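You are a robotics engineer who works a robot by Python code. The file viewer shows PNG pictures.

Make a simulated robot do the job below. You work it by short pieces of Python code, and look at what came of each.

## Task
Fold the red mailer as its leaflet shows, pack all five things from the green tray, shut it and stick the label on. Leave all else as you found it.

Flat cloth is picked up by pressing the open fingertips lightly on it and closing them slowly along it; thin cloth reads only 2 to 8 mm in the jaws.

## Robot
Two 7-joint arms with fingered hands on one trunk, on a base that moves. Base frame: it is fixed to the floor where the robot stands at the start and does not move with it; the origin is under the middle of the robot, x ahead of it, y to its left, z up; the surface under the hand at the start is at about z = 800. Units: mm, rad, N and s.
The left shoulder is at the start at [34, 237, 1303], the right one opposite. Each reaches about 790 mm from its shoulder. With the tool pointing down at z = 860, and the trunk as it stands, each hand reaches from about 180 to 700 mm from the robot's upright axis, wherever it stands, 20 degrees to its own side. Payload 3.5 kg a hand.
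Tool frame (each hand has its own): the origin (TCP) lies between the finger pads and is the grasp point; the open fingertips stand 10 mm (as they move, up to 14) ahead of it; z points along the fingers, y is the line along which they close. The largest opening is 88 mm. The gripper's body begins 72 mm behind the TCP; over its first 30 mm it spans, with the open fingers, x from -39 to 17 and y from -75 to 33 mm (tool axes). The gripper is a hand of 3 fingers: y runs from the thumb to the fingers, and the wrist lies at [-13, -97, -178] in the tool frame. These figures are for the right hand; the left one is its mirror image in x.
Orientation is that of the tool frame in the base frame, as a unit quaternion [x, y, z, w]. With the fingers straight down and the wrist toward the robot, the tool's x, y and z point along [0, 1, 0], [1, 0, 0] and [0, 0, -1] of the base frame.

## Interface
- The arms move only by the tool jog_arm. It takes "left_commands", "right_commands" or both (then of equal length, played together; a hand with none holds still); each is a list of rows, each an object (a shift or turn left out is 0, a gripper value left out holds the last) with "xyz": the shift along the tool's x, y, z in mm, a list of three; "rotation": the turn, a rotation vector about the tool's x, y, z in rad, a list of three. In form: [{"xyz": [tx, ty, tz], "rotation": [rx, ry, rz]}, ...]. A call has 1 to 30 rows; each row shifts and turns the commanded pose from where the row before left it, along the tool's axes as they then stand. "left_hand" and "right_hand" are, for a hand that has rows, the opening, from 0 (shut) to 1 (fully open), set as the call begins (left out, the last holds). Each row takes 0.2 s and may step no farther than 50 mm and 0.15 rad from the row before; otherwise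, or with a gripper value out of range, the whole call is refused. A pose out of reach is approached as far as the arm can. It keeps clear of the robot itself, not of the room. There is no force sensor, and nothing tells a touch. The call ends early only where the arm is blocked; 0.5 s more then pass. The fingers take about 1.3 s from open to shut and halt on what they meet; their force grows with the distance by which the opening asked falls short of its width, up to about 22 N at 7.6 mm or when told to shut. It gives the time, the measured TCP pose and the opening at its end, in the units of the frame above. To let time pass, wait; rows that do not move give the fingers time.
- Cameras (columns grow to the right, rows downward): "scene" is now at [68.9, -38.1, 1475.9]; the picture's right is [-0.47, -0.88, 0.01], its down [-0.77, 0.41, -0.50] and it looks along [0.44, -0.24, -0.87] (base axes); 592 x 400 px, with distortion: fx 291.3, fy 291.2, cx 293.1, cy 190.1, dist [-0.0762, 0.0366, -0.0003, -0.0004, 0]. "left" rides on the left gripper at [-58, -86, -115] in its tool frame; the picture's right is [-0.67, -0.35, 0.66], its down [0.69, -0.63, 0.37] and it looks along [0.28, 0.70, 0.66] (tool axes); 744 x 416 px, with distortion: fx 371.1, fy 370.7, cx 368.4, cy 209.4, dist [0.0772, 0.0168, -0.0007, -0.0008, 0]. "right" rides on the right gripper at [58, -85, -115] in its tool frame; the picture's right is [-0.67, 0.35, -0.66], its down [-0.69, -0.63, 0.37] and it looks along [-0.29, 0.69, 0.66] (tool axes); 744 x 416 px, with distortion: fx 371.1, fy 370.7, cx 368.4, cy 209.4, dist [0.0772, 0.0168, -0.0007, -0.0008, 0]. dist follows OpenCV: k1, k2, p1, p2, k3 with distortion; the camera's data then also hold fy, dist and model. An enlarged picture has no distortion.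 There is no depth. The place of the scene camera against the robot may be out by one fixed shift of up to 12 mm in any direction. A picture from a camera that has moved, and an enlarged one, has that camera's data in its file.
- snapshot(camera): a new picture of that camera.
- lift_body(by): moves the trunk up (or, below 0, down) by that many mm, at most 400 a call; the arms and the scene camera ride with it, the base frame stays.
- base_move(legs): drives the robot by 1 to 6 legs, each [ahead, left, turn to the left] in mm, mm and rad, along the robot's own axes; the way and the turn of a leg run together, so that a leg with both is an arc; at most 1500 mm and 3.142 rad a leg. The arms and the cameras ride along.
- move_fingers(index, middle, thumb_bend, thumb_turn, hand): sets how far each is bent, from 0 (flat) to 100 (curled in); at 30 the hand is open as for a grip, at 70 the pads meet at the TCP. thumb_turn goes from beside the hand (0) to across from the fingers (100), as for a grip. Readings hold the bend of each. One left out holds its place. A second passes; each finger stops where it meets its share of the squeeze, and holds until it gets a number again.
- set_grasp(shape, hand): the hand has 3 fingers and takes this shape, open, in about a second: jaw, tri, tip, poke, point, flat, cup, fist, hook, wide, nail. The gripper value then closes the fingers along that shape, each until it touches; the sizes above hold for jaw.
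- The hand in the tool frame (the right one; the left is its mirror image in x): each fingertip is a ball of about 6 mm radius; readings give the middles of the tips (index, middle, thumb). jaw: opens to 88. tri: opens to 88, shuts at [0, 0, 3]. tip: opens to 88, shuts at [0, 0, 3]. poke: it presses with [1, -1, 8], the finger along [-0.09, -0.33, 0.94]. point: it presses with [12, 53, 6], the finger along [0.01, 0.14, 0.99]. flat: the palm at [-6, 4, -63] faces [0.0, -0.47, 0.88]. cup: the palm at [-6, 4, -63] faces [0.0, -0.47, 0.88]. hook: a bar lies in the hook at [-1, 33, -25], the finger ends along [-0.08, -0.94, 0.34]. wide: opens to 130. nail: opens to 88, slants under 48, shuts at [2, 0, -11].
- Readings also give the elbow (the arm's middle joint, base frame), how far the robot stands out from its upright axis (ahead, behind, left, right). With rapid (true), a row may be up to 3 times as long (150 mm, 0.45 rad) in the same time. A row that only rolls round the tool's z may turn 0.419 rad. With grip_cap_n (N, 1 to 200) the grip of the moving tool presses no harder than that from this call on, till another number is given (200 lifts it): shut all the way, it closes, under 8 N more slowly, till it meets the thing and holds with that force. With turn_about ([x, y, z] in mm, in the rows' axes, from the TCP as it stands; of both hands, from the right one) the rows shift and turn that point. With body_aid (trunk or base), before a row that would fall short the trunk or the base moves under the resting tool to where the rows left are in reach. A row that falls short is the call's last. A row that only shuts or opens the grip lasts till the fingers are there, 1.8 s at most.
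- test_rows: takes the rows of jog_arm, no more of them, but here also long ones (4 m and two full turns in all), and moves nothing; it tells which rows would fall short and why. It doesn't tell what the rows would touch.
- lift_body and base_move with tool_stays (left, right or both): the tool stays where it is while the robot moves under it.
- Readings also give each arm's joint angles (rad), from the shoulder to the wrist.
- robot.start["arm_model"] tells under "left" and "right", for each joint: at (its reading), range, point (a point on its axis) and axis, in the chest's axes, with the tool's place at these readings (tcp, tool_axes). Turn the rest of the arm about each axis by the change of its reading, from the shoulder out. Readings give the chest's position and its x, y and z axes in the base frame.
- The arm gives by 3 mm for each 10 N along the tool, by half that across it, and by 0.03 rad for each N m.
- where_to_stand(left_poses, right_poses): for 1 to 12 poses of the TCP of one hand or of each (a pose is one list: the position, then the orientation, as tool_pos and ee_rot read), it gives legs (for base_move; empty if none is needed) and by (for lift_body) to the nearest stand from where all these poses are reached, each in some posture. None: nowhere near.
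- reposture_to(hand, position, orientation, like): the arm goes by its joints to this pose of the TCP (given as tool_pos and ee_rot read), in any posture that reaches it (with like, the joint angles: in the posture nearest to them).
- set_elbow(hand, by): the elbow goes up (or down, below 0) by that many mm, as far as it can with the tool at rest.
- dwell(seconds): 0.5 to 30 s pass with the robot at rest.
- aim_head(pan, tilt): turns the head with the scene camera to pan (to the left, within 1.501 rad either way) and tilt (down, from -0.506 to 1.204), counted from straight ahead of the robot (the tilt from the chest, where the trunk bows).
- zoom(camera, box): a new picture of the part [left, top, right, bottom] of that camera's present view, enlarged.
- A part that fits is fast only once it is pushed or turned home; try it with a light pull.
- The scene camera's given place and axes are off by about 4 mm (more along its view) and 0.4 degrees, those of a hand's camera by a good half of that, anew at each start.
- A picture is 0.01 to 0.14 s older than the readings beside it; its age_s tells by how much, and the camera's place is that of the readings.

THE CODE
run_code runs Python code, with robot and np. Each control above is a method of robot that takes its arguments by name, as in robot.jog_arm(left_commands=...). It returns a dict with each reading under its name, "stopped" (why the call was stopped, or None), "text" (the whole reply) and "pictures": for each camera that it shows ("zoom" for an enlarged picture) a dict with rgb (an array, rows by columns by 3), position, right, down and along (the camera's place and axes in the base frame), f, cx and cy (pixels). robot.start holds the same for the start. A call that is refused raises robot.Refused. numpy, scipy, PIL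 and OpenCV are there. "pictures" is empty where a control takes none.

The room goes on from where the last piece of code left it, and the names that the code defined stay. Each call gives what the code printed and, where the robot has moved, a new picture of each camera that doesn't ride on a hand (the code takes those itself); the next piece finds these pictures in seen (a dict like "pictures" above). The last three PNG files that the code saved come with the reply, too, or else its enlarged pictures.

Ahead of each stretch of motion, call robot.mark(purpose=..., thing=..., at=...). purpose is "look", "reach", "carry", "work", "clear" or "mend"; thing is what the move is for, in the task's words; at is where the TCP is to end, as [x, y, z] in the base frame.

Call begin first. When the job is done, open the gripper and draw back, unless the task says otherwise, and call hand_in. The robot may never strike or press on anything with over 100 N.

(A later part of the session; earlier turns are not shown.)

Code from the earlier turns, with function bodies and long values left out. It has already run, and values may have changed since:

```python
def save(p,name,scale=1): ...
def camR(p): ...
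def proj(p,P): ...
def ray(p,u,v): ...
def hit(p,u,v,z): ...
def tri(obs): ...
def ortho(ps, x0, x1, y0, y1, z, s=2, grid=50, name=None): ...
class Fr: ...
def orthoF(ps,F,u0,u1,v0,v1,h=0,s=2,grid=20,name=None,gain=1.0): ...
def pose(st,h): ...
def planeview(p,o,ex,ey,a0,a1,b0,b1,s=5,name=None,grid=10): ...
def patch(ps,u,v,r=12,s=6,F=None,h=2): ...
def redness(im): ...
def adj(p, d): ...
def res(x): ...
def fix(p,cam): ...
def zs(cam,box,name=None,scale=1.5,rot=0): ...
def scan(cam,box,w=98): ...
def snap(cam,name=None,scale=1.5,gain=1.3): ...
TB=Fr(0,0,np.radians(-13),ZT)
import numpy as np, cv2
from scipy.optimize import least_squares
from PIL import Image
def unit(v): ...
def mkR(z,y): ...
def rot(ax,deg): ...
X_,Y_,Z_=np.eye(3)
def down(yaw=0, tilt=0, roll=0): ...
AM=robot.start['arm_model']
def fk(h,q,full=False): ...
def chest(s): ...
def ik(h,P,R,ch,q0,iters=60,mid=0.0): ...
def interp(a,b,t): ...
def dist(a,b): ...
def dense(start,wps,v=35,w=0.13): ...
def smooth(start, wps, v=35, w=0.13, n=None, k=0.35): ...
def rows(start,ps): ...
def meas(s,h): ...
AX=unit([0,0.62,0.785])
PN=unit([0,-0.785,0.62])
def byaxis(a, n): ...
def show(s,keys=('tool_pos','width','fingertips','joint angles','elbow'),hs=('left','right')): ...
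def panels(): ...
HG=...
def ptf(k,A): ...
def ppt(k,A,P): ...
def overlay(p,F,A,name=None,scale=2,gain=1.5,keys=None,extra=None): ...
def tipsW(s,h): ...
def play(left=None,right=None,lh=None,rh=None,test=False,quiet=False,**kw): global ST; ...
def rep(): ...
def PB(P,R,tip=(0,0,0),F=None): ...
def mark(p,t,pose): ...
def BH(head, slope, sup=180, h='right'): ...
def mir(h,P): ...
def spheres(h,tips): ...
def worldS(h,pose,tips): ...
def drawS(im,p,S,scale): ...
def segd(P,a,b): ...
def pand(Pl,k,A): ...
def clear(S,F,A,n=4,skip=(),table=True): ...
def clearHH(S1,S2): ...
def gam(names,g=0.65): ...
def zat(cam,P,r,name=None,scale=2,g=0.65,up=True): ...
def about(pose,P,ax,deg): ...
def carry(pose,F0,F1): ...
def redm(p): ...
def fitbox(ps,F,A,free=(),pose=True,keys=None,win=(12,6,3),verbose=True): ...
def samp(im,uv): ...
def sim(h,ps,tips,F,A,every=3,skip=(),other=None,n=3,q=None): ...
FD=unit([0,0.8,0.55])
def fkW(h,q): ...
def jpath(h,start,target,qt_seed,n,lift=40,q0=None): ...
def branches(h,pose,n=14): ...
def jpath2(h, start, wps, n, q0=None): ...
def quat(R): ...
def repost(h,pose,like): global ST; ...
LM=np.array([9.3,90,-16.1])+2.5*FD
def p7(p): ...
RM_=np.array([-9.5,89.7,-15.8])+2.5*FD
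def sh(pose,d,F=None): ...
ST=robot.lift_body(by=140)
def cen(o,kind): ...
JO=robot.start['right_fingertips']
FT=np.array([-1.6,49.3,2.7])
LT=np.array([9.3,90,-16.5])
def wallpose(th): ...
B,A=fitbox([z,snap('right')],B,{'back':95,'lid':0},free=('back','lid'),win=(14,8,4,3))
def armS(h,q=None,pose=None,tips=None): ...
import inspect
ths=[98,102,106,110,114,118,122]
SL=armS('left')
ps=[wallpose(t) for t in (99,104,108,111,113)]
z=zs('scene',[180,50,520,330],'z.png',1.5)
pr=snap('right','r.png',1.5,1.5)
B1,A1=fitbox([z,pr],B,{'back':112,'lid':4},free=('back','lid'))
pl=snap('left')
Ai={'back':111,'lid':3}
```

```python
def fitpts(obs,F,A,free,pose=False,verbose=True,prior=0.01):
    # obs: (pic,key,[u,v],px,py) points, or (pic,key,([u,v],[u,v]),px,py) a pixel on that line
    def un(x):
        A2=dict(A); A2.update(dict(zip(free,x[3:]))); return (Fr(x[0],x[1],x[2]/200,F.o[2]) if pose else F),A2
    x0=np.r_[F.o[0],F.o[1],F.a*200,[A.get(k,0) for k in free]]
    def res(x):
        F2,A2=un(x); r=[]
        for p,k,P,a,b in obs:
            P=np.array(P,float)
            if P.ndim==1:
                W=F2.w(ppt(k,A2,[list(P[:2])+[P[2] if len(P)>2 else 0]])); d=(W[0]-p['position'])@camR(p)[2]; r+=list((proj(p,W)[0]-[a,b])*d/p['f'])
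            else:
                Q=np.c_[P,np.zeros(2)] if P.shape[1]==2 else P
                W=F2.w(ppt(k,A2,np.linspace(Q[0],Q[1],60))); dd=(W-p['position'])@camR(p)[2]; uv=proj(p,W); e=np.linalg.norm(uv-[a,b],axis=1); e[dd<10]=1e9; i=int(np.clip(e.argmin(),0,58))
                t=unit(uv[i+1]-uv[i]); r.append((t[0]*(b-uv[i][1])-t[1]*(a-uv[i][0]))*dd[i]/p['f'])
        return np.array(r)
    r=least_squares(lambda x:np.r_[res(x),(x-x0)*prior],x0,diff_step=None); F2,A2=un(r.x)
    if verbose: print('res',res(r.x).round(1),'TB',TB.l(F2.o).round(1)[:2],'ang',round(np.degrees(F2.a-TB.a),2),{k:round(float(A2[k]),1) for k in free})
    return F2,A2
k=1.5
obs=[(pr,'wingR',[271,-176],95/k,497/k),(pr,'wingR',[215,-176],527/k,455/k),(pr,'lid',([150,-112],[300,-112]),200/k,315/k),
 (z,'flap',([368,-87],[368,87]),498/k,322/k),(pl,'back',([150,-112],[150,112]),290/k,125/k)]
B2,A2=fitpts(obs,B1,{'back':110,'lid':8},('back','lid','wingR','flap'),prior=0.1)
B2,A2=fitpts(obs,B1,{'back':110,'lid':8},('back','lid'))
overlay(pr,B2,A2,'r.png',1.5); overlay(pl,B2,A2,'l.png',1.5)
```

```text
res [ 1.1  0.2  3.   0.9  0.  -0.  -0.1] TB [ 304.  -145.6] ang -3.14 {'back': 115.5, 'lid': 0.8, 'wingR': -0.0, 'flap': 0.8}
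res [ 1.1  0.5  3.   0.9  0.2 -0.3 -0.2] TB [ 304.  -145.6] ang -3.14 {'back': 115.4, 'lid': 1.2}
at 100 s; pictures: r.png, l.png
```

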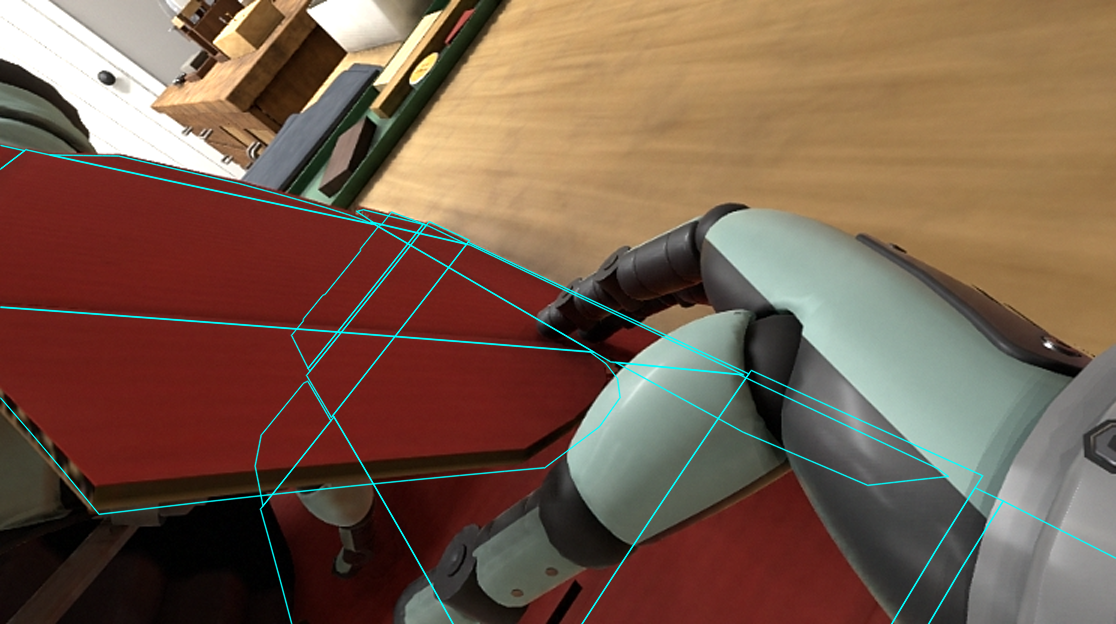

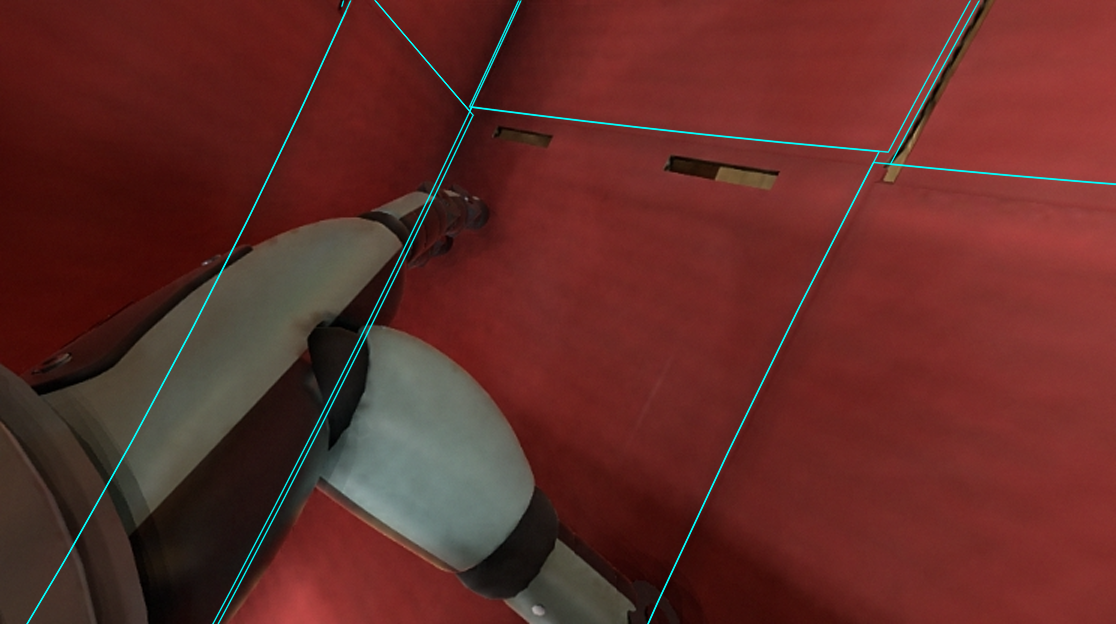

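```python
B=B1
ps=[wallpose(t) for t in (109,102,94,86,80,77)]
mark('clear','back wall of the red mailer',ps[-1])
s=play(right=ps)
z=zs('scene',[180,50,520,330]); pr=snap('right'); pl=snap('left')
best=None
for b0 in (80,88,96,104):
    print(b0,end=' '); B1,A1=fitbox([z,pr],B,{'back':b0,'lid':1},free=('back',))
overlay(z,B,{},'z.png',1.5,keys=[]); overlay(pr,B,{},'r.png',1.5,keys=[])
```

```text
left B [-35.8 -39.7  -1.3] err [-1.2 -1.9  5.5] rot [-0.7 -1.9 -0.3] w 137.0 bend [0.0, 0.0, 0.0, 100.0]
    tips [[35.1, -82.7, 10.4], [52.0, -69.7, 7.1], [-99.2, -10.7, 18.2]] tool [[-9.7, 80.7, -20.3], [9.2, 91.0, -18.0], [0.1, -71.3, -12.1]] 
    q [1.059, -0.087, -1.559, 1.562, 0.901, -1.728, 2.002] elb [273. 141. 224.]
right B [  70.8 -127.2  114.5] err [-1.7  0.3  0.1] rot [ 0.1 -0.4  0.2] w 84.2 bend [39.0, 30.0, 33.0, 97.0]
    tips [[98.4, -105.2, 95.4], [98.5, -106.3, 77.6], [35.7, -147.5, 144.6]] tool [[5.2, 39.6, 4.0], [-9.5, 49.6, 3.5], [0.7, -50.5, 1.3]] 
    q [0.168, 0.684, 0.094, 1.48, 2.524, -2.007, 1.216] elb [  96. -432.  173.]
80 fit n 409 med 1.37 TB [ 304.  -144.2] ang -3.2 {'back': np.float64(79.8)}
88 fit n 411 med 1.41 TB [ 304.  -144.2] ang -3.21 {'back': np.float64(79.8)}
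96 fit n 189 med 1.31 TB [ 304.5 -143.5] ang -3.45 {'back': np.float64(98.1)}
104 fit n 187 med 0.9 TB [ 304.1 -142.3] ang -3.29 {'back': np.float64(106.1)}
at 102 s; pictures: scene, z.png, r.png
```

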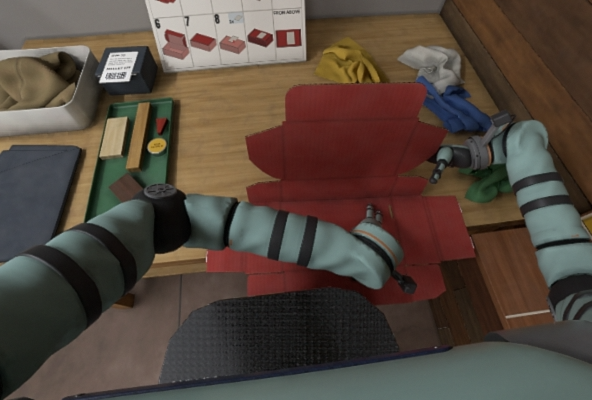

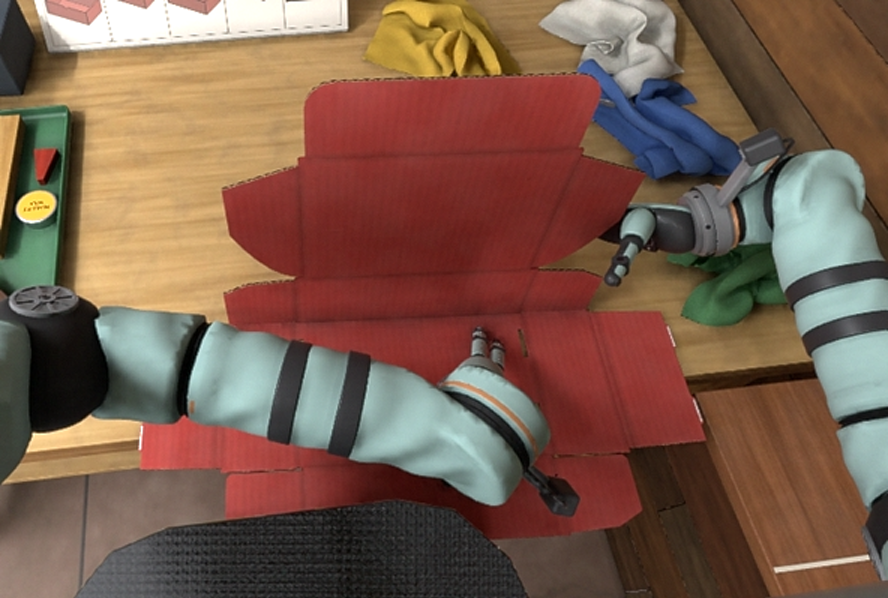

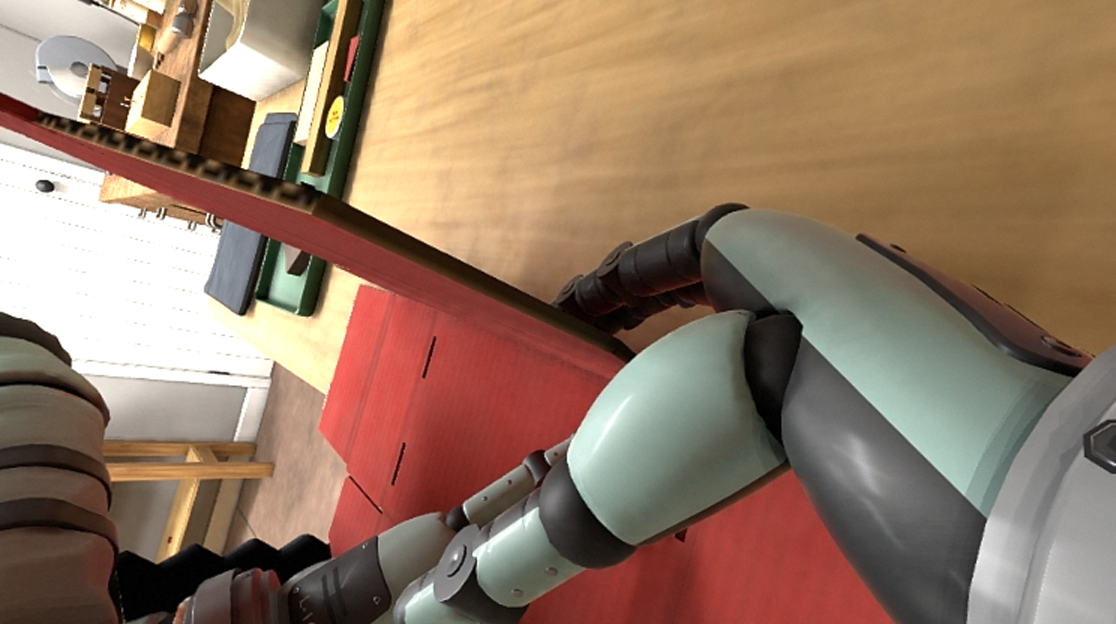

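```python
B=B1
ps=[wallpose(t) for t in (72,66,61)]
sim('right',ps,JO,B,{'back':65,'lid':1},every=1)
mark('clear','back wall of the red mailer',ps[-1])
s=play(right=ps)
z=zs('scene',[180,20,560,330]); pr=snap('right'); pl=snap('left')
for b0 in (64,70,76,80):
    print(b0,end=' '); B1,A1=fitbox([z],B,{'back':b0,'lid':1},free=('back',))
overlay(z,B,{},'z.png',1.5,keys=[]); overlay(pr,B,{},'r.png',1.5,keys=[])
```

```text
0 [ 0.2   0.69  0.07  1.44  2.51 -1.99  1.28] e0 elb [ 105. -430.  177.] wr [ 389. -469.  168.] [('wingR:middle2', -8), ('lid:index2', -6), ('lid:middle2', -6)] 
1 [ 0.24  0.71  0.03  1.4   2.53 -1.98  1.35] e0 elb [ 117. -432.  182.] wr [ 402. -469.  169.] [('wingR:palm', -5), ('lid:middleT', -3), ('lid:indexT', 0)] 
2 [ 0.29  0.72 -0.01  1.35  2.54 -1.98  1.4 ] e0 elb [ 129. -433.  188.] wr [ 413. -469.  170.] [('wingR:palm', -6), ('wingR:thumb1', 3), ('lid:middleT', 5)] 
left B [-35.6 -42.9  -1.3] err [-1.1 -1.8  5.5] rot [-0.7 -2.  -0.3] w 137.0 bend [0.0, 0.0, 0.0, 100.0]
    tips [[35.4, -85.8, 10.6], [52.3, -72.7, 7.4], [-99.1, -14.1, 18.0]] tool [[-9.7, 80.7, -20.3], [9.2, 91.0, -18.0], [0.1, -71.3, -12.1]] 
    q [1.059, -0.087, -1.559, 1.562, 0.901, -1.73, 2.002] elb [273. 141. 224.]
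right B [ 103.2 -123.6  119. ] err [-1.9  0.7 -0. ] rot [ 0.  -0.5  0.1] w 84.9 bend [37.0, 30.0, 33.0, 97.0]
    tips [[127.8, -103.2, 91.3], [123.5, -105.1, 76.5], [74.2, -141.0, 156.5]] tool [[4.0, 41.9, 4.1], [-9.5, 49.6, 3.5], [0.7, -50.5, 1.3]] 
    q [0.271, 0.733, -0.01, 1.379, 2.538, -1.96, 1.396] elb [ 124. -436.  186.]
64 fit n 261 med 0.52 TB [ 304.6 -144.3] ang -3.64 {'back': np.float64(61.6)}
70 fit n 260 med 0.52 TB [ 304.6 -144.2] ang -3.64 {'back': np.float64(61.6)}
76 fit n 259 med 0.52 TB [ 304.6 -144.2] ang -3.65 {'back': np.float64(61.6)}
80 fit n 254 med 0.5 TB [ 304.6 -144.2] ang -3.66 {'back': np.float64(61.7)}
at 103 s; pictures: scene, z.png, r.png
```

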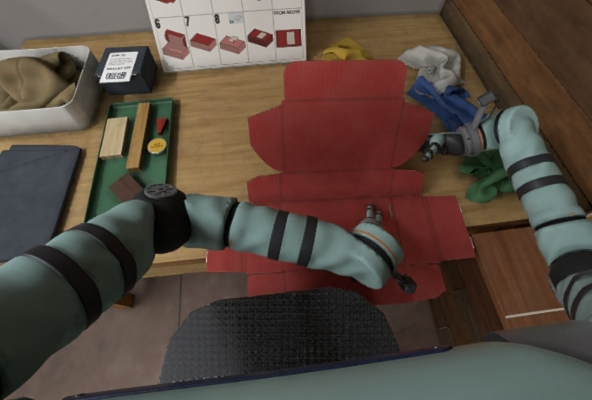

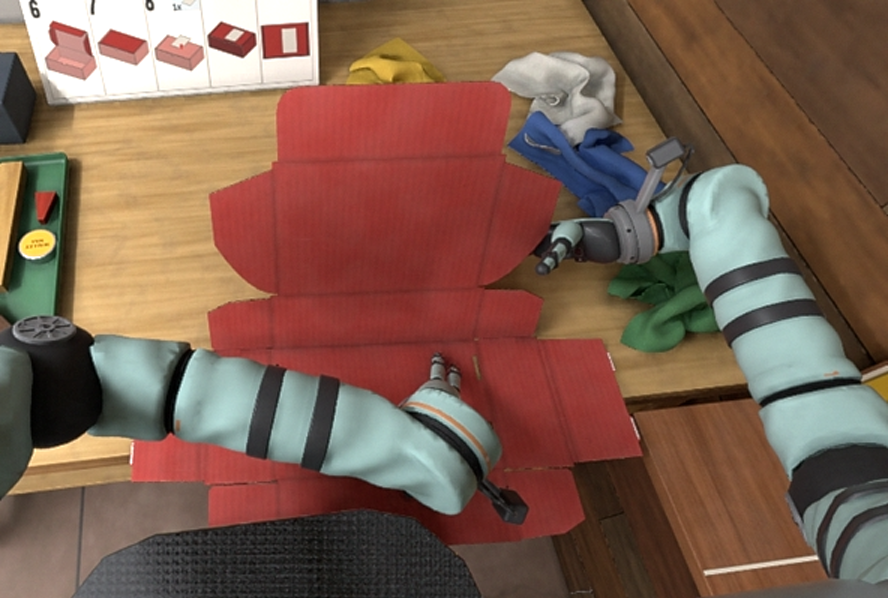

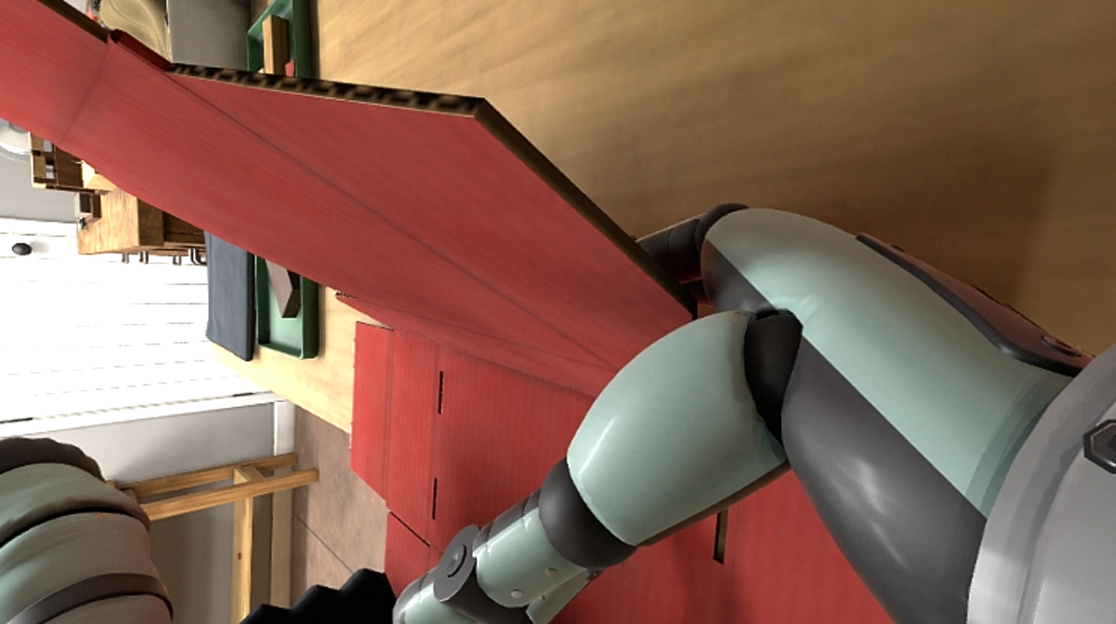

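```python
B3,A3=fitbox([z,pr],B1,{'back':61.6,'lid':1},free=('back','lid','wingR','wingL'))
P=B.w([110,-150,110])
z1=zat('scene',P,70,'a.png',1.5)
z2=zs('right',[330,100,560,260],'b.png',1.3)
im=overlay(pr,B3,A3,None,1.5); drawS(im,pr,[x for x in worldS('right',meas(ST,'right'),ST['right_fingertips']) if x[2][:5] in('thumb','index','middl')],1.5); Image.fromarray(im).save('r.png')
print(clear(worldS('right',meas(ST,'right'),ST['right_fingertips']),B3,A3,10))
print(ST['text'])
```

```text
fit n 364 med 0.87 TB [ 304.7 -143.7] ang -3.52 {'back': np.float64(64.9), 'lid': np.float64(-2.6), 'wingR': np.float64(-1.7), 'wingL': np.float64(-0.1)}
[('wingR:palm', -10), ('lid:indexT', -2), ('lid:middleT', 1), ('lid:index2', 2), ('wingR:index2', 3), ('lid:middle2', 5), ('wingR:middle2', 5), ('wingR:indexT', 7), ('wingR:middleT', 7), ('wingR:thumb1', 8)]
time_s: 103.1
left_tool_pos: [218.1, -238.3, 796.7]
left_ee_rot: [0.908, 0.417, -0.02, -0.047]
left_width: 137.0
left_shape: fingers
left_bend: [0.0, 0.0, 0.0, 100.0]
left_fingertips: [[-9.7, 80.7, -20.3], [9.2, 91.0, -18.0], [0.1, -71.3, -12.1]]
left_joint angles: [1.059, -0.087, -1.559, 1.562, 0.901, -1.73, 2.002]
left_elbow: [297.5, 76.0, 1022.2]
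right_tool_pos: [328.7, -354.7, 917.0]
right_ee_rot: [-0.605, -0.319, -0.189, 0.705]
right_width: 84.9
right_shape: jaw
right_bend: [37.0, 30.0, 33.0, 97.0]
right_fingertips: [[4.0, 41.9, 4.1], [-9.5, 49.6, 3.5], [0.7, -50.5, 1.3]]
right_joint angles: [0.271, 0.733, -0.01, 1.379, 2.538, -1.96, 1.396]
right_elbow: [23.0, -452.4, 984.4]
right joints allow a turn about the tool's z of: [0.873, -1.047]
trunk travel left (down, up): [-278.0, 177.0]
robot x, y, heading: [-1.9, -2.8, -0.227]
stands out: [468.0, 259.0, 311.0, 522.0]
chest position: [-2.2, -1.3, 1202.5]
chest axes: [[0.9709, -0.2235, -0.086], [0.2244, 0.9745, 0.0014], [0.0835, -0.0206, 0.9963]]
head pan, tilt: [-0.12, 1.0]
at 103 s; pictures: a.png, b.png, r.png
```

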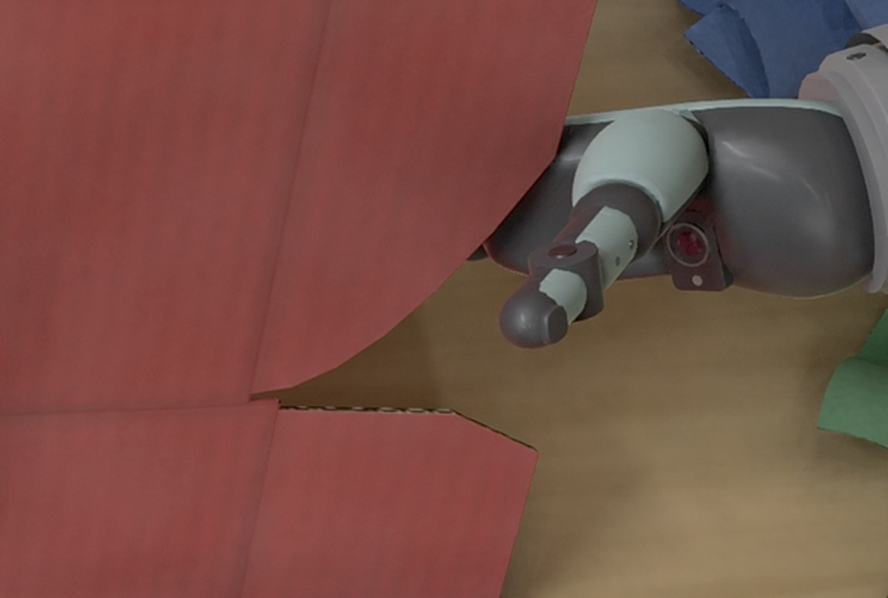

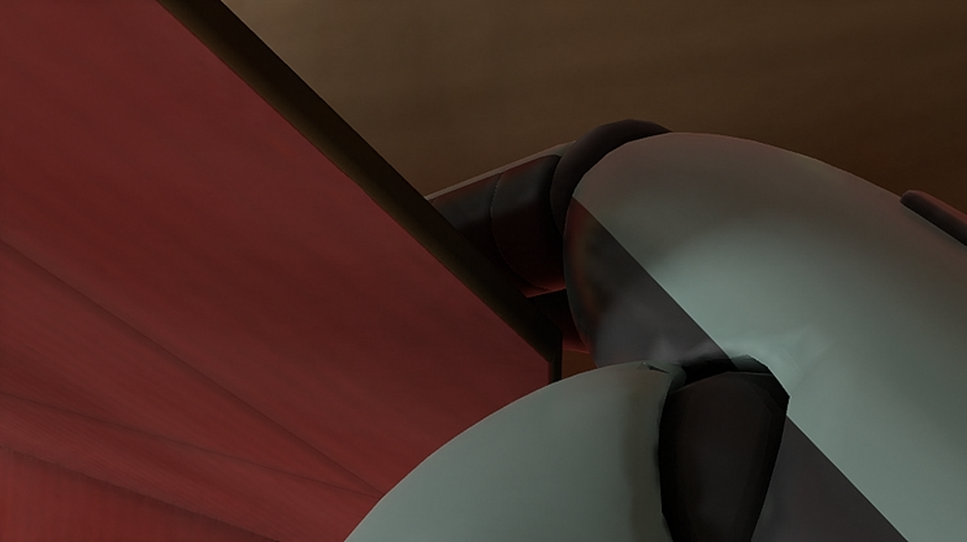

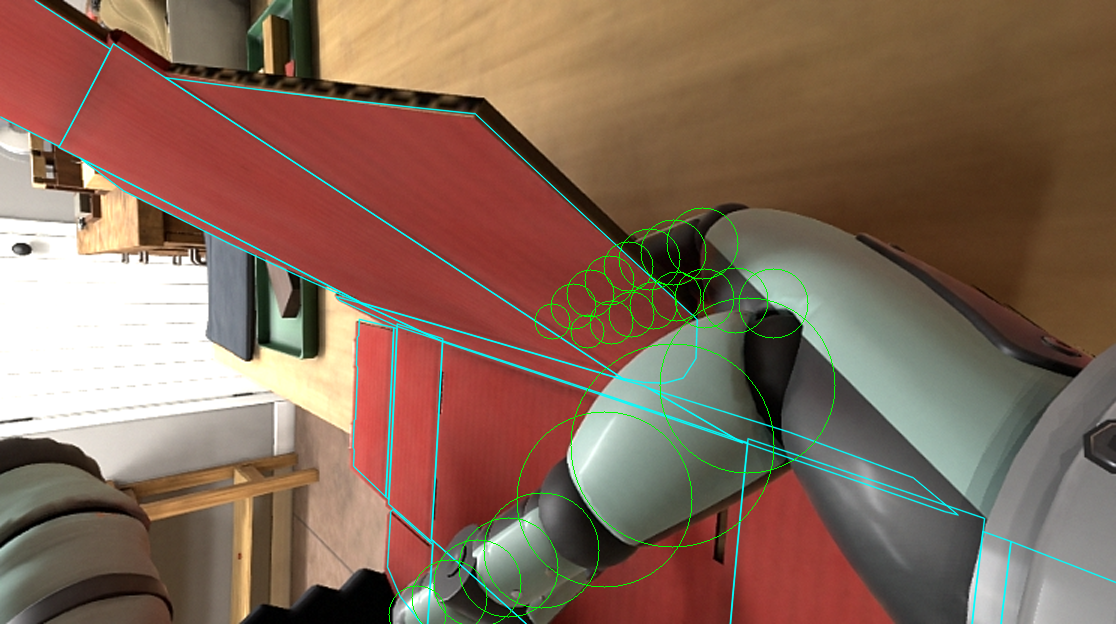

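```python
B=B3
ps=[sh(wallpose(t),[0,-4,0]) for t in (56,51,47)]
mark('clear','back wall of the red mailer',ps[-1])
s=play(right=ps)
z=zs('scene',[180,20,560,330]); pr=snap('right'); pl=snap('left')
for b0 in (50,56,62):
    print(b0,end=' '); B1,A1=fitbox([z,pr],B,{'back':b0,'lid':-2},free=('back','lid'))
    print(clear(worldS('right',meas(ST,'right'),ST['right_fingertips']),B1,A1,6))
overlay(z,B1,A1,'z.png',1.5); overlay(pr,B1,A1,'r.png',1.5)
```

```text
left B [-36.2 -41.8  -1.3] err [-1.1 -1.9  5.5] rot [-0.7 -2.  -0.3] w 137.0 bend [0.0, 0.0, 0.0, 100.0]
    tips [[35.0, -84.4, 10.6], [51.8, -71.3, 7.4], [-99.8, -13.3, 18.0]] tool [[-9.7, 80.7, -20.3], [9.2, 91.0, -18.0], [0.1, -71.3, -12.1]] 
    q [1.059, -0.087, -1.559, 1.562, 0.901, -1.73, 2.002] elb [273. 141. 224.]
right B [ 128.8 -124.8  109.5] err [-1.5  1.1  0.8] rot [-0.  -0.3  0.1] w 86.4 bend [31.0, 30.0, 33.0, 97.0]
    tips [[153.1, -105.1, 70.9], [142.3, -109.1, 63.9], [107.0, -140.3, 152.4]] tool [[4.8, 49.4, 2.0], [-8.6, 49.3, 2.2], [0.7, -50.5, 1.3]] 
    q [0.38, 0.761, -0.117, 1.215, 2.581, -1.983, 1.522] elb [ 154. -436.  200.]
50 fit n 375 med 0.79 TB [ 304.8 -144. ] ang -3.49 {'back': np.float64(49.8), 'lid': np.float64(-3.5)}
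[('wingR:palm', -2), ('lid:middleT', 0), ('wingR:middleT', 2), ('wingR:middle2', 3), ('lid:indexT', 3), ('lid:middle2', 4)]
56 fit n 374 med 0.79 TB [ 304.8 -144. ] ang -3.49 {'back': np.float64(49.7), 'lid': np.float64(-3.4)}
[('wingR:palm', -2), ('lid:middleT', 0), ('wingR:middleT', 2), ('wingR:middle2', 3), ('lid:indexT', 3), ('lid:middle2', 4)]
62 fit n 278 med 0.7 TB [ 304.3 -143.7] ang -3.57 {'back': np.float64(50.2), 'lid': np.float64(-1.8)}
[('wingR:palm', -4), ('lid:middleT', 2), ('wingR:middleT', 3), ('wingR:middle2', 5), ('lid:indexT', 5), ('lid:middle2', 5)]
at 104 s; pictures: scene, z.png, r.png
```

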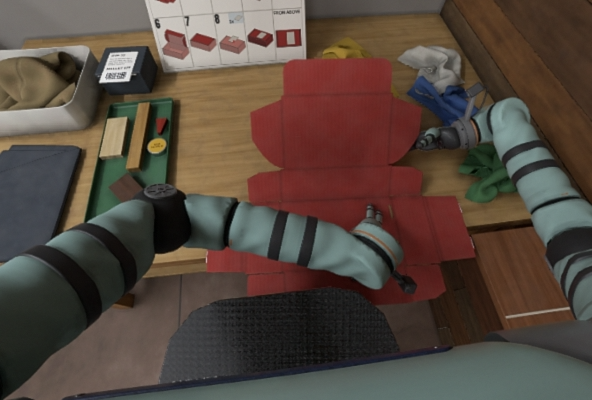

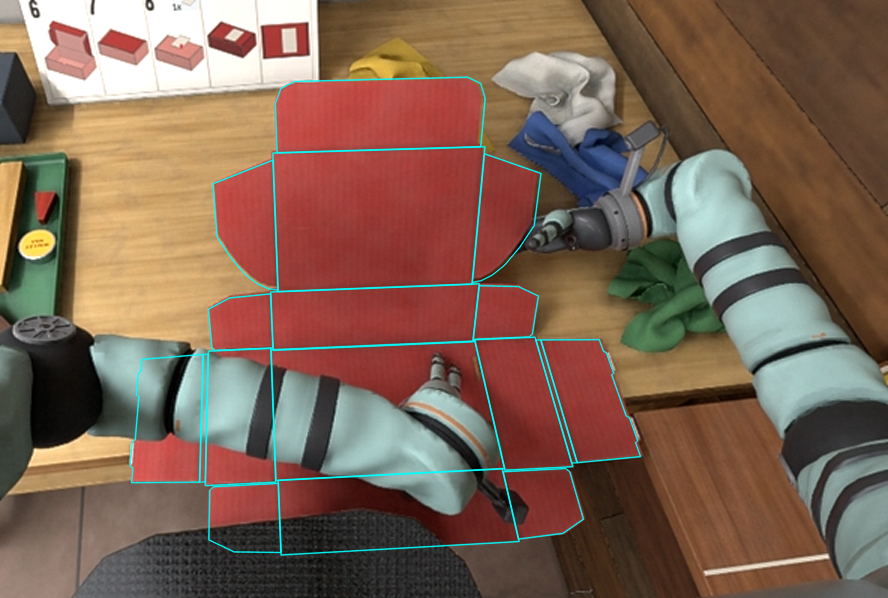

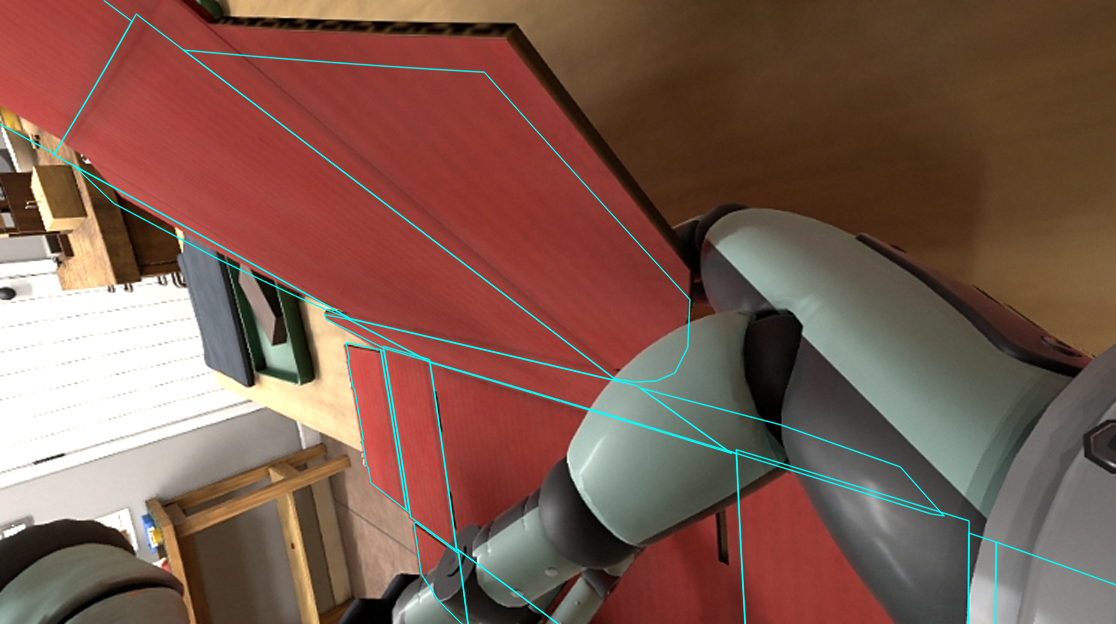

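```python
B,A=fitbox([z,pr],B,{'back':49.8,'lid':-3.5},free=('back','lid'))
ps=[sh(wallpose(t),[0,-6,0]) for t in (43,38,34,32)]
sim('right',ps,JO,B,[{'back':t+2,'lid':-4} for t in (43,38,34,32)],every=1,n=5)
mark('clear','back wall of the red mailer',ps[-1])
s=play(right=ps)
z=zs('scene',[180,20,560,330]); pr=snap('right'); pl=snap('left')
for b0 in (35,40,45,50):
    print(b0,end=' '); B1,A1=fitbox([z,pr],B,{'back':b0,'lid':-4},free=('back','lid'))
    print(clear(worldS('right',meas(ST,'right'),ST['right_fingertips']),B1,A1,6))
overlay(z,B1,A1,'z.png',1.5,keys=[]); overlay(pr,B1,A1,'r.png',1.5,keys=[])
```

```text
fit n 377 med 0.8 TB [ 304.8 -144.1] ang -3.48 {'back': np.float64(49.8), 'lid': np.float64(-3.5)}
0 [ 0.42  0.76 -0.15  1.12  2.6  -2.01  1.55] e0 elb [ 166. -433.  205.] wr [ 446. -475.  156.] [('lid:middleT', 1), ('wingR:middleT', 1), ('wingR:palm', 2), ('lid:indexT', 3), ('wingR:middle2', 3)] 
1 [ 0.45  0.75 -0.16  1.08  2.58 -2.01  1.54] e0 elb [ 173. -429.  206.] wr [ 451. -475.  151.] [('lid:middleT', 1), ('wingR:middleT', 2), ('lid:indexT', 2), ('wingR:index1', 2), ('wingR:middle2', 3)] 
2 [ 0.46  0.74 -0.16  1.05  2.56 -2.01  1.52] e0 elb [ 177. -426.  206.] wr [ 454. -474.  147.] [('wingR:index1', 0), ('lid:indexT', 2), ('lid:middleT', 2), ('wingR:middleT', 2), ('wingR:index2', 4)] 
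3 [ 0.47  0.73 -0.17  1.03  2.55 -2.01  1.52] e0 elb [ 179. -424.  205.] wr [ 456. -473.  145.] [('wingR:index1', -1), ('lid:indexT', 2), ('lid:middleT', 2), ('wingR:middleT', 3), ('wingR:index2', 3)] 
left B [-36.4 -41.5  -1.3] err [-1.2 -1.9  5.5] rot [-0.7 -1.9 -0.3] w 137.0 bend [0.0, 0.0, 0.0, 100.0]
    tips [[34.8, -84.1, 10.4], [51.7, -71.0, 7.1], [-99.9, -12.9, 18.2]] tool [[-9.7, 80.7, -20.3], [9.2, 91.0, -18.0], [0.1, -71.3, -12.1]] 
    q [1.059, -0.087, -1.559, 1.562, 0.901, -1.728, 2.002] elb [273. 141. 224.]
right B [ 143.8 -125.3   89.6] err [-3.4  0.6  0.1] rot [ 0.1 -0.1  0.1] w 85.5 bend [31.0, 30.0, 30.0, 97.0]
    tips [[165.9, -107.4, 48.8], [154.6, -111.3, 42.7], [124.6, -138.8, 134.3]] tool [[4.8, 49.4, 2.0], [-8.6, 49.3, 2.2], [0.7, -50.5, 1.3]] 
    q [0.454, 0.726, -0.145, 1.073, 2.545, -2.018, 1.541] elb [ 174. -424.  198.]
35 fit n 299 med 0.77 TB [ 304.7 -144. ] ang -3.58 {'back': np.float64(43.5), 'lid': np.float64(-1.1)}
[('wingR:palm', -3), ('wingR:thumb1', 8), ('lid:middleT', 15), ('wingR:middleT', 16), ('wingR:middle2', 18), ('lid:indexT', 18)]
40 fit n 369 med 0.84 TB [ 304.8 -144.2] ang -3.48 {'back': np.float64(47.8), 'lid': np.float64(-4.8)}
[('wingR:palm', 0), ('wingR:thumb1', 3), ('lid:middleT', 21), ('wingR:middleT', 21), ('wingR:middle2', 23), ('back:middleT', 23)]
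45 fit n 372 med 0.81 TB [ 304.9 -144.2] ang -3.48 {'back': np.float64(48.5), 'lid': np.float64(-5.9)}
[('wingR:palm', 0), ('wingR:thumb1', 3), ('lid:middleT', 22), ('wingR:middleT', 22), ('wingR:middle2', 24), ('back:middleT', 24)]
50 fit n 369 med 0.8 TB [ 304.9 -144.2] ang -3.48 {'back': np.float64(48.4), 'lid': np.float64(-5.7)}
[('wingR:palm', 0), ('wingR:thumb1', 3), ('lid:middleT', 21), ('wingR:middleT', 22), ('wingR:middle2', 24), ('back:middleT', 24)]
at 106 s; pictures: scene, z.png, r.png
```

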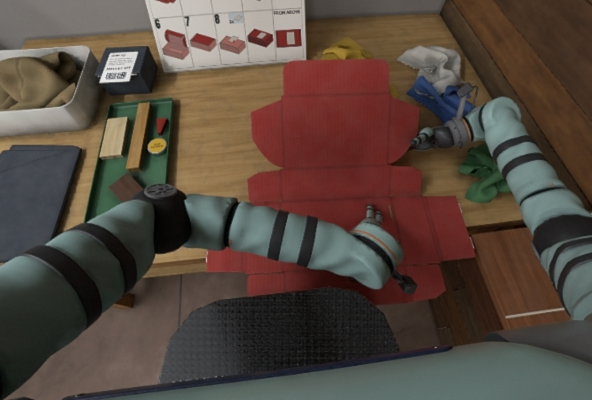

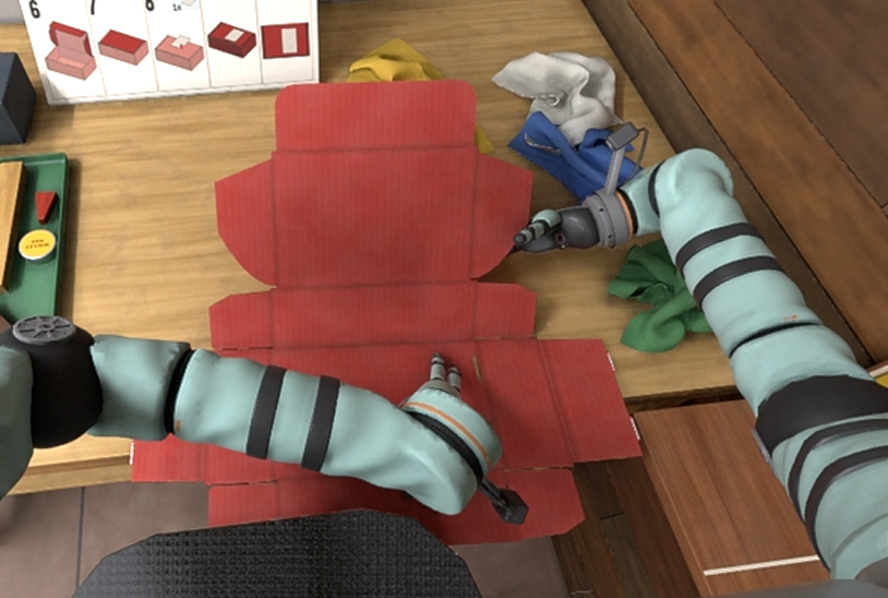

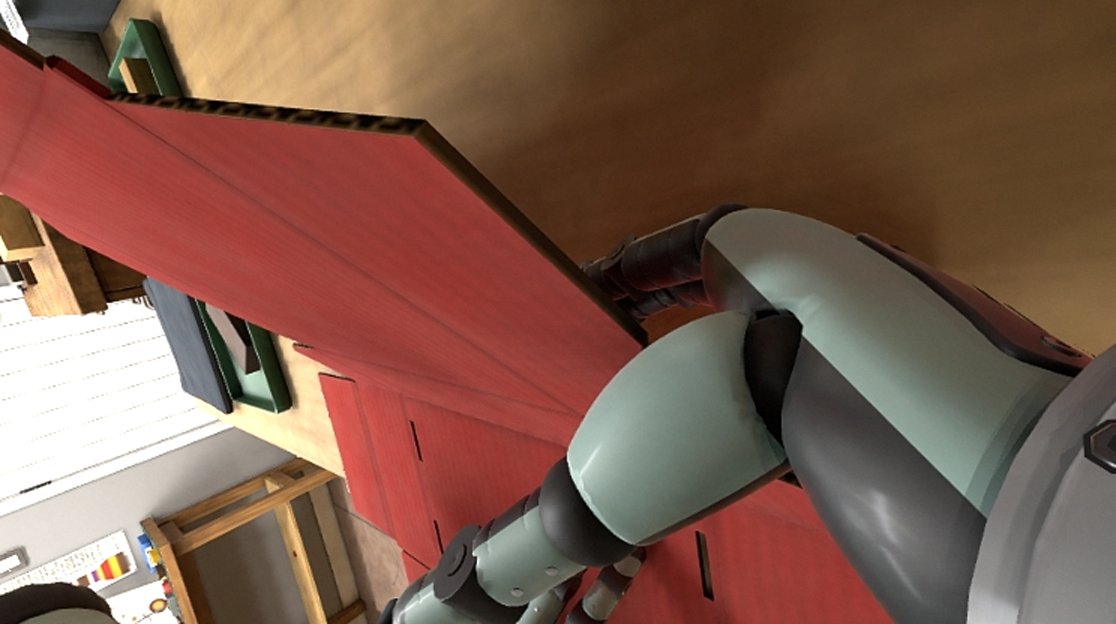

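```python
pr0=pr; z0=z
s=robot.dwell(seconds=6); ST=s
z=zs('scene',[180,20,560,330]); pr=snap('right')
for zz,pp in((z0,pr0),(z,pr)):
    B1,A1=fitbox([zz,pp],B,{'back':47,'lid':-4.5},free=('back','lid'))
    B1,A1=fitbox([zz,pp],B,A1,free=('back','lid','wingR','flap','wingL'))
overlay(z,B1,A1,'z.png',1.5); overlay(pr,B1,A1,'r.png',1.5)
z2=zs('right',[330,120,560,280],'b.png',1.3)
```

```text
fit n 369 med 0.8 TB [ 304.9 -144.2] ang -3.48 {'back': np.float64(48.4), 'lid': np.float64(-5.7)}
fit n 371 med 0.77 TB [ 304.9 -143.9] ang -3.57 {'back': np.float64(48.8), 'lid': np.float64(-6.0), 'wingR': np.float64(-2.1), 'flap': np.float64(-0.5), 'wingL': np.float64(0.1)}
fit n 371 med 0.8 TB [ 304.9 -144.1] ang -3.47 {'back': np.float64(48.5), 'lid': np.float64(-5.7)}
fit n 367 med 0.7 TB [ 304.9 -143.9] ang -3.56 {'back': np.float64(48.9), 'lid': np.float64(-6.2), 'wingR': np.float64(-1.9), 'flap': np.float64(-0.6), 'wingL': np.float64(0.0)}
at 112 s; pictures: scene, z.png, r.png, b.png
```

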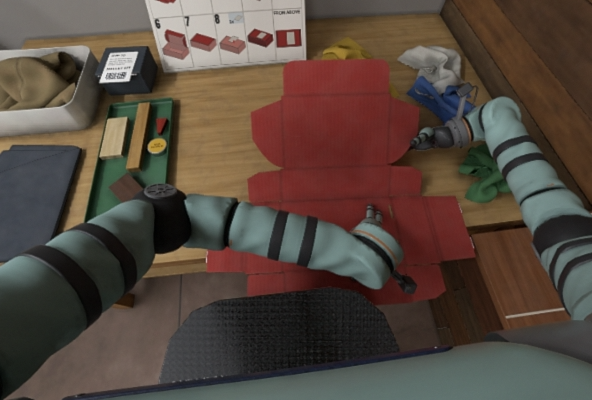

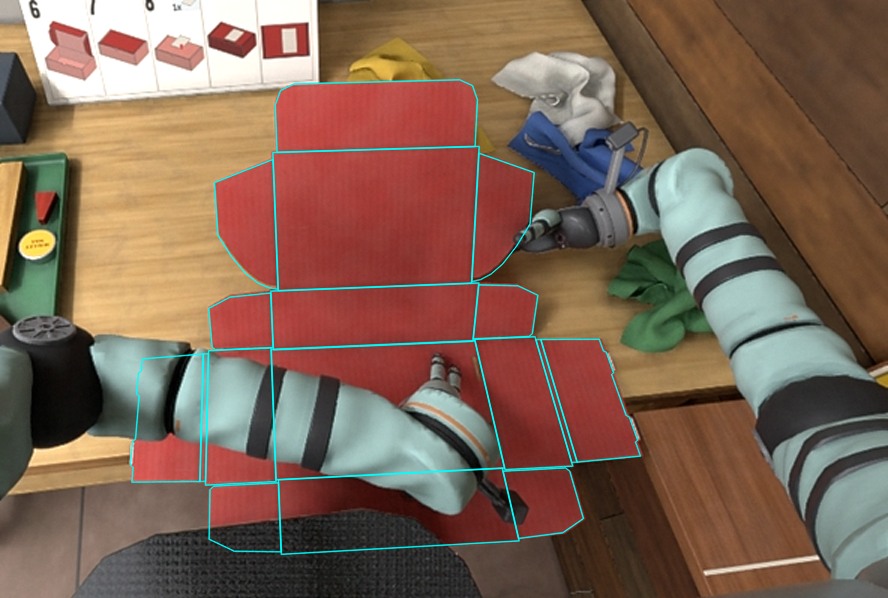

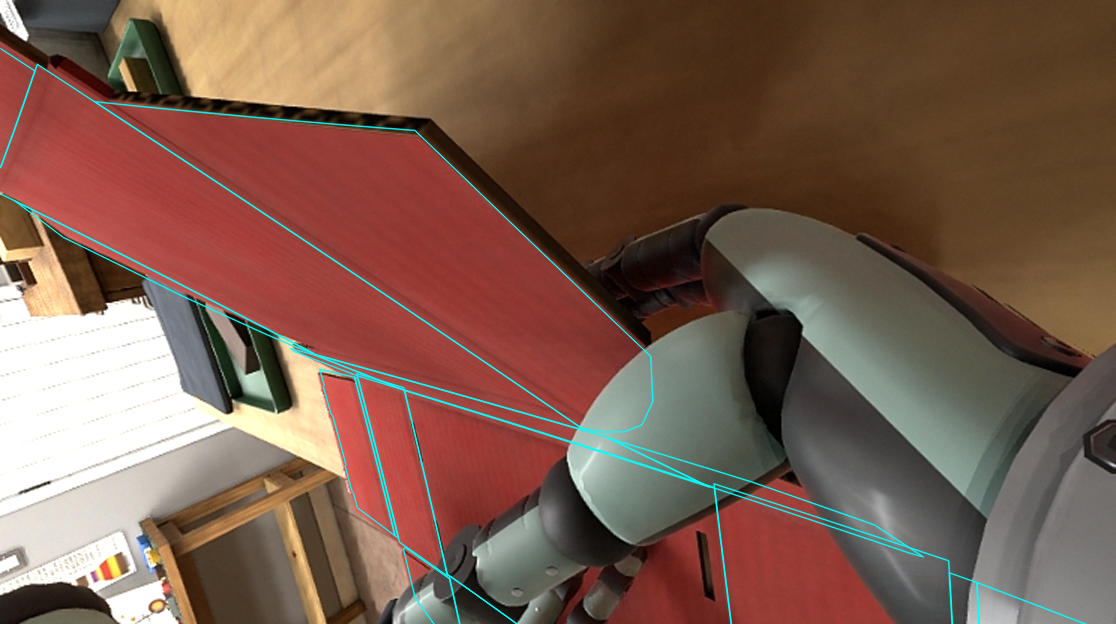

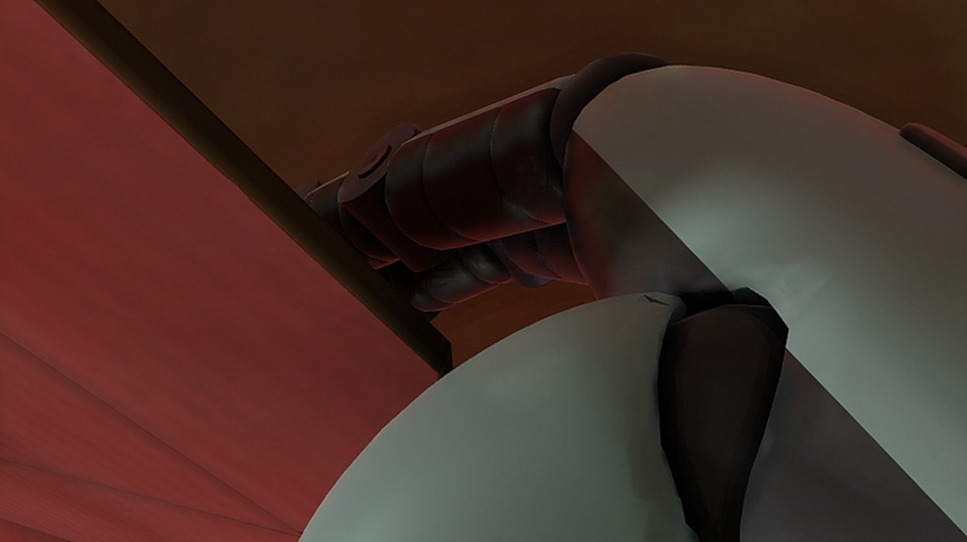

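```python
B,A=B1,{'back':48.8,'lid':-6}
print(AX,PN,X_,'FD',FD,'RM_',RM_,'LM',LM,'JO',JO,'LT',LT,'FT',FT)
print(AM['right']['range'],AM['left']['range'])
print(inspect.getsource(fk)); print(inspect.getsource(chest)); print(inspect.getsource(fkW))
print(HG)
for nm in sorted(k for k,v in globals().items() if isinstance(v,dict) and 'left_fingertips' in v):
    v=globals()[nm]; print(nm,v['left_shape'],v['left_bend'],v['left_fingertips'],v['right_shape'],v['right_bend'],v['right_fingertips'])
```

```text
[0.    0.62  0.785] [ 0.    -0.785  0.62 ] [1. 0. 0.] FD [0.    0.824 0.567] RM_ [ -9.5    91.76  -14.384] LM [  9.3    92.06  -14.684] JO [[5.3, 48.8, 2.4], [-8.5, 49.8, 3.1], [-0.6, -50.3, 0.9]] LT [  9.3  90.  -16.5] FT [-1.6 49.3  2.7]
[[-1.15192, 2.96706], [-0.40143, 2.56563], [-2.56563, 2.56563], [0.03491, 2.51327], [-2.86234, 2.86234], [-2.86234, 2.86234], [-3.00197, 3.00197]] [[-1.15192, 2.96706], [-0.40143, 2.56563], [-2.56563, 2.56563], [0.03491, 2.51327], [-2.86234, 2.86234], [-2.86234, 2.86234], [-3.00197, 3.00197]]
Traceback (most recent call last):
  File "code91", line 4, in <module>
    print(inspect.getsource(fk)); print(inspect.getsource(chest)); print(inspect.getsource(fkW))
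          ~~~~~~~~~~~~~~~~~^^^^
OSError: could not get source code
at 112 s; pictures: none, as the robot has not moved
```

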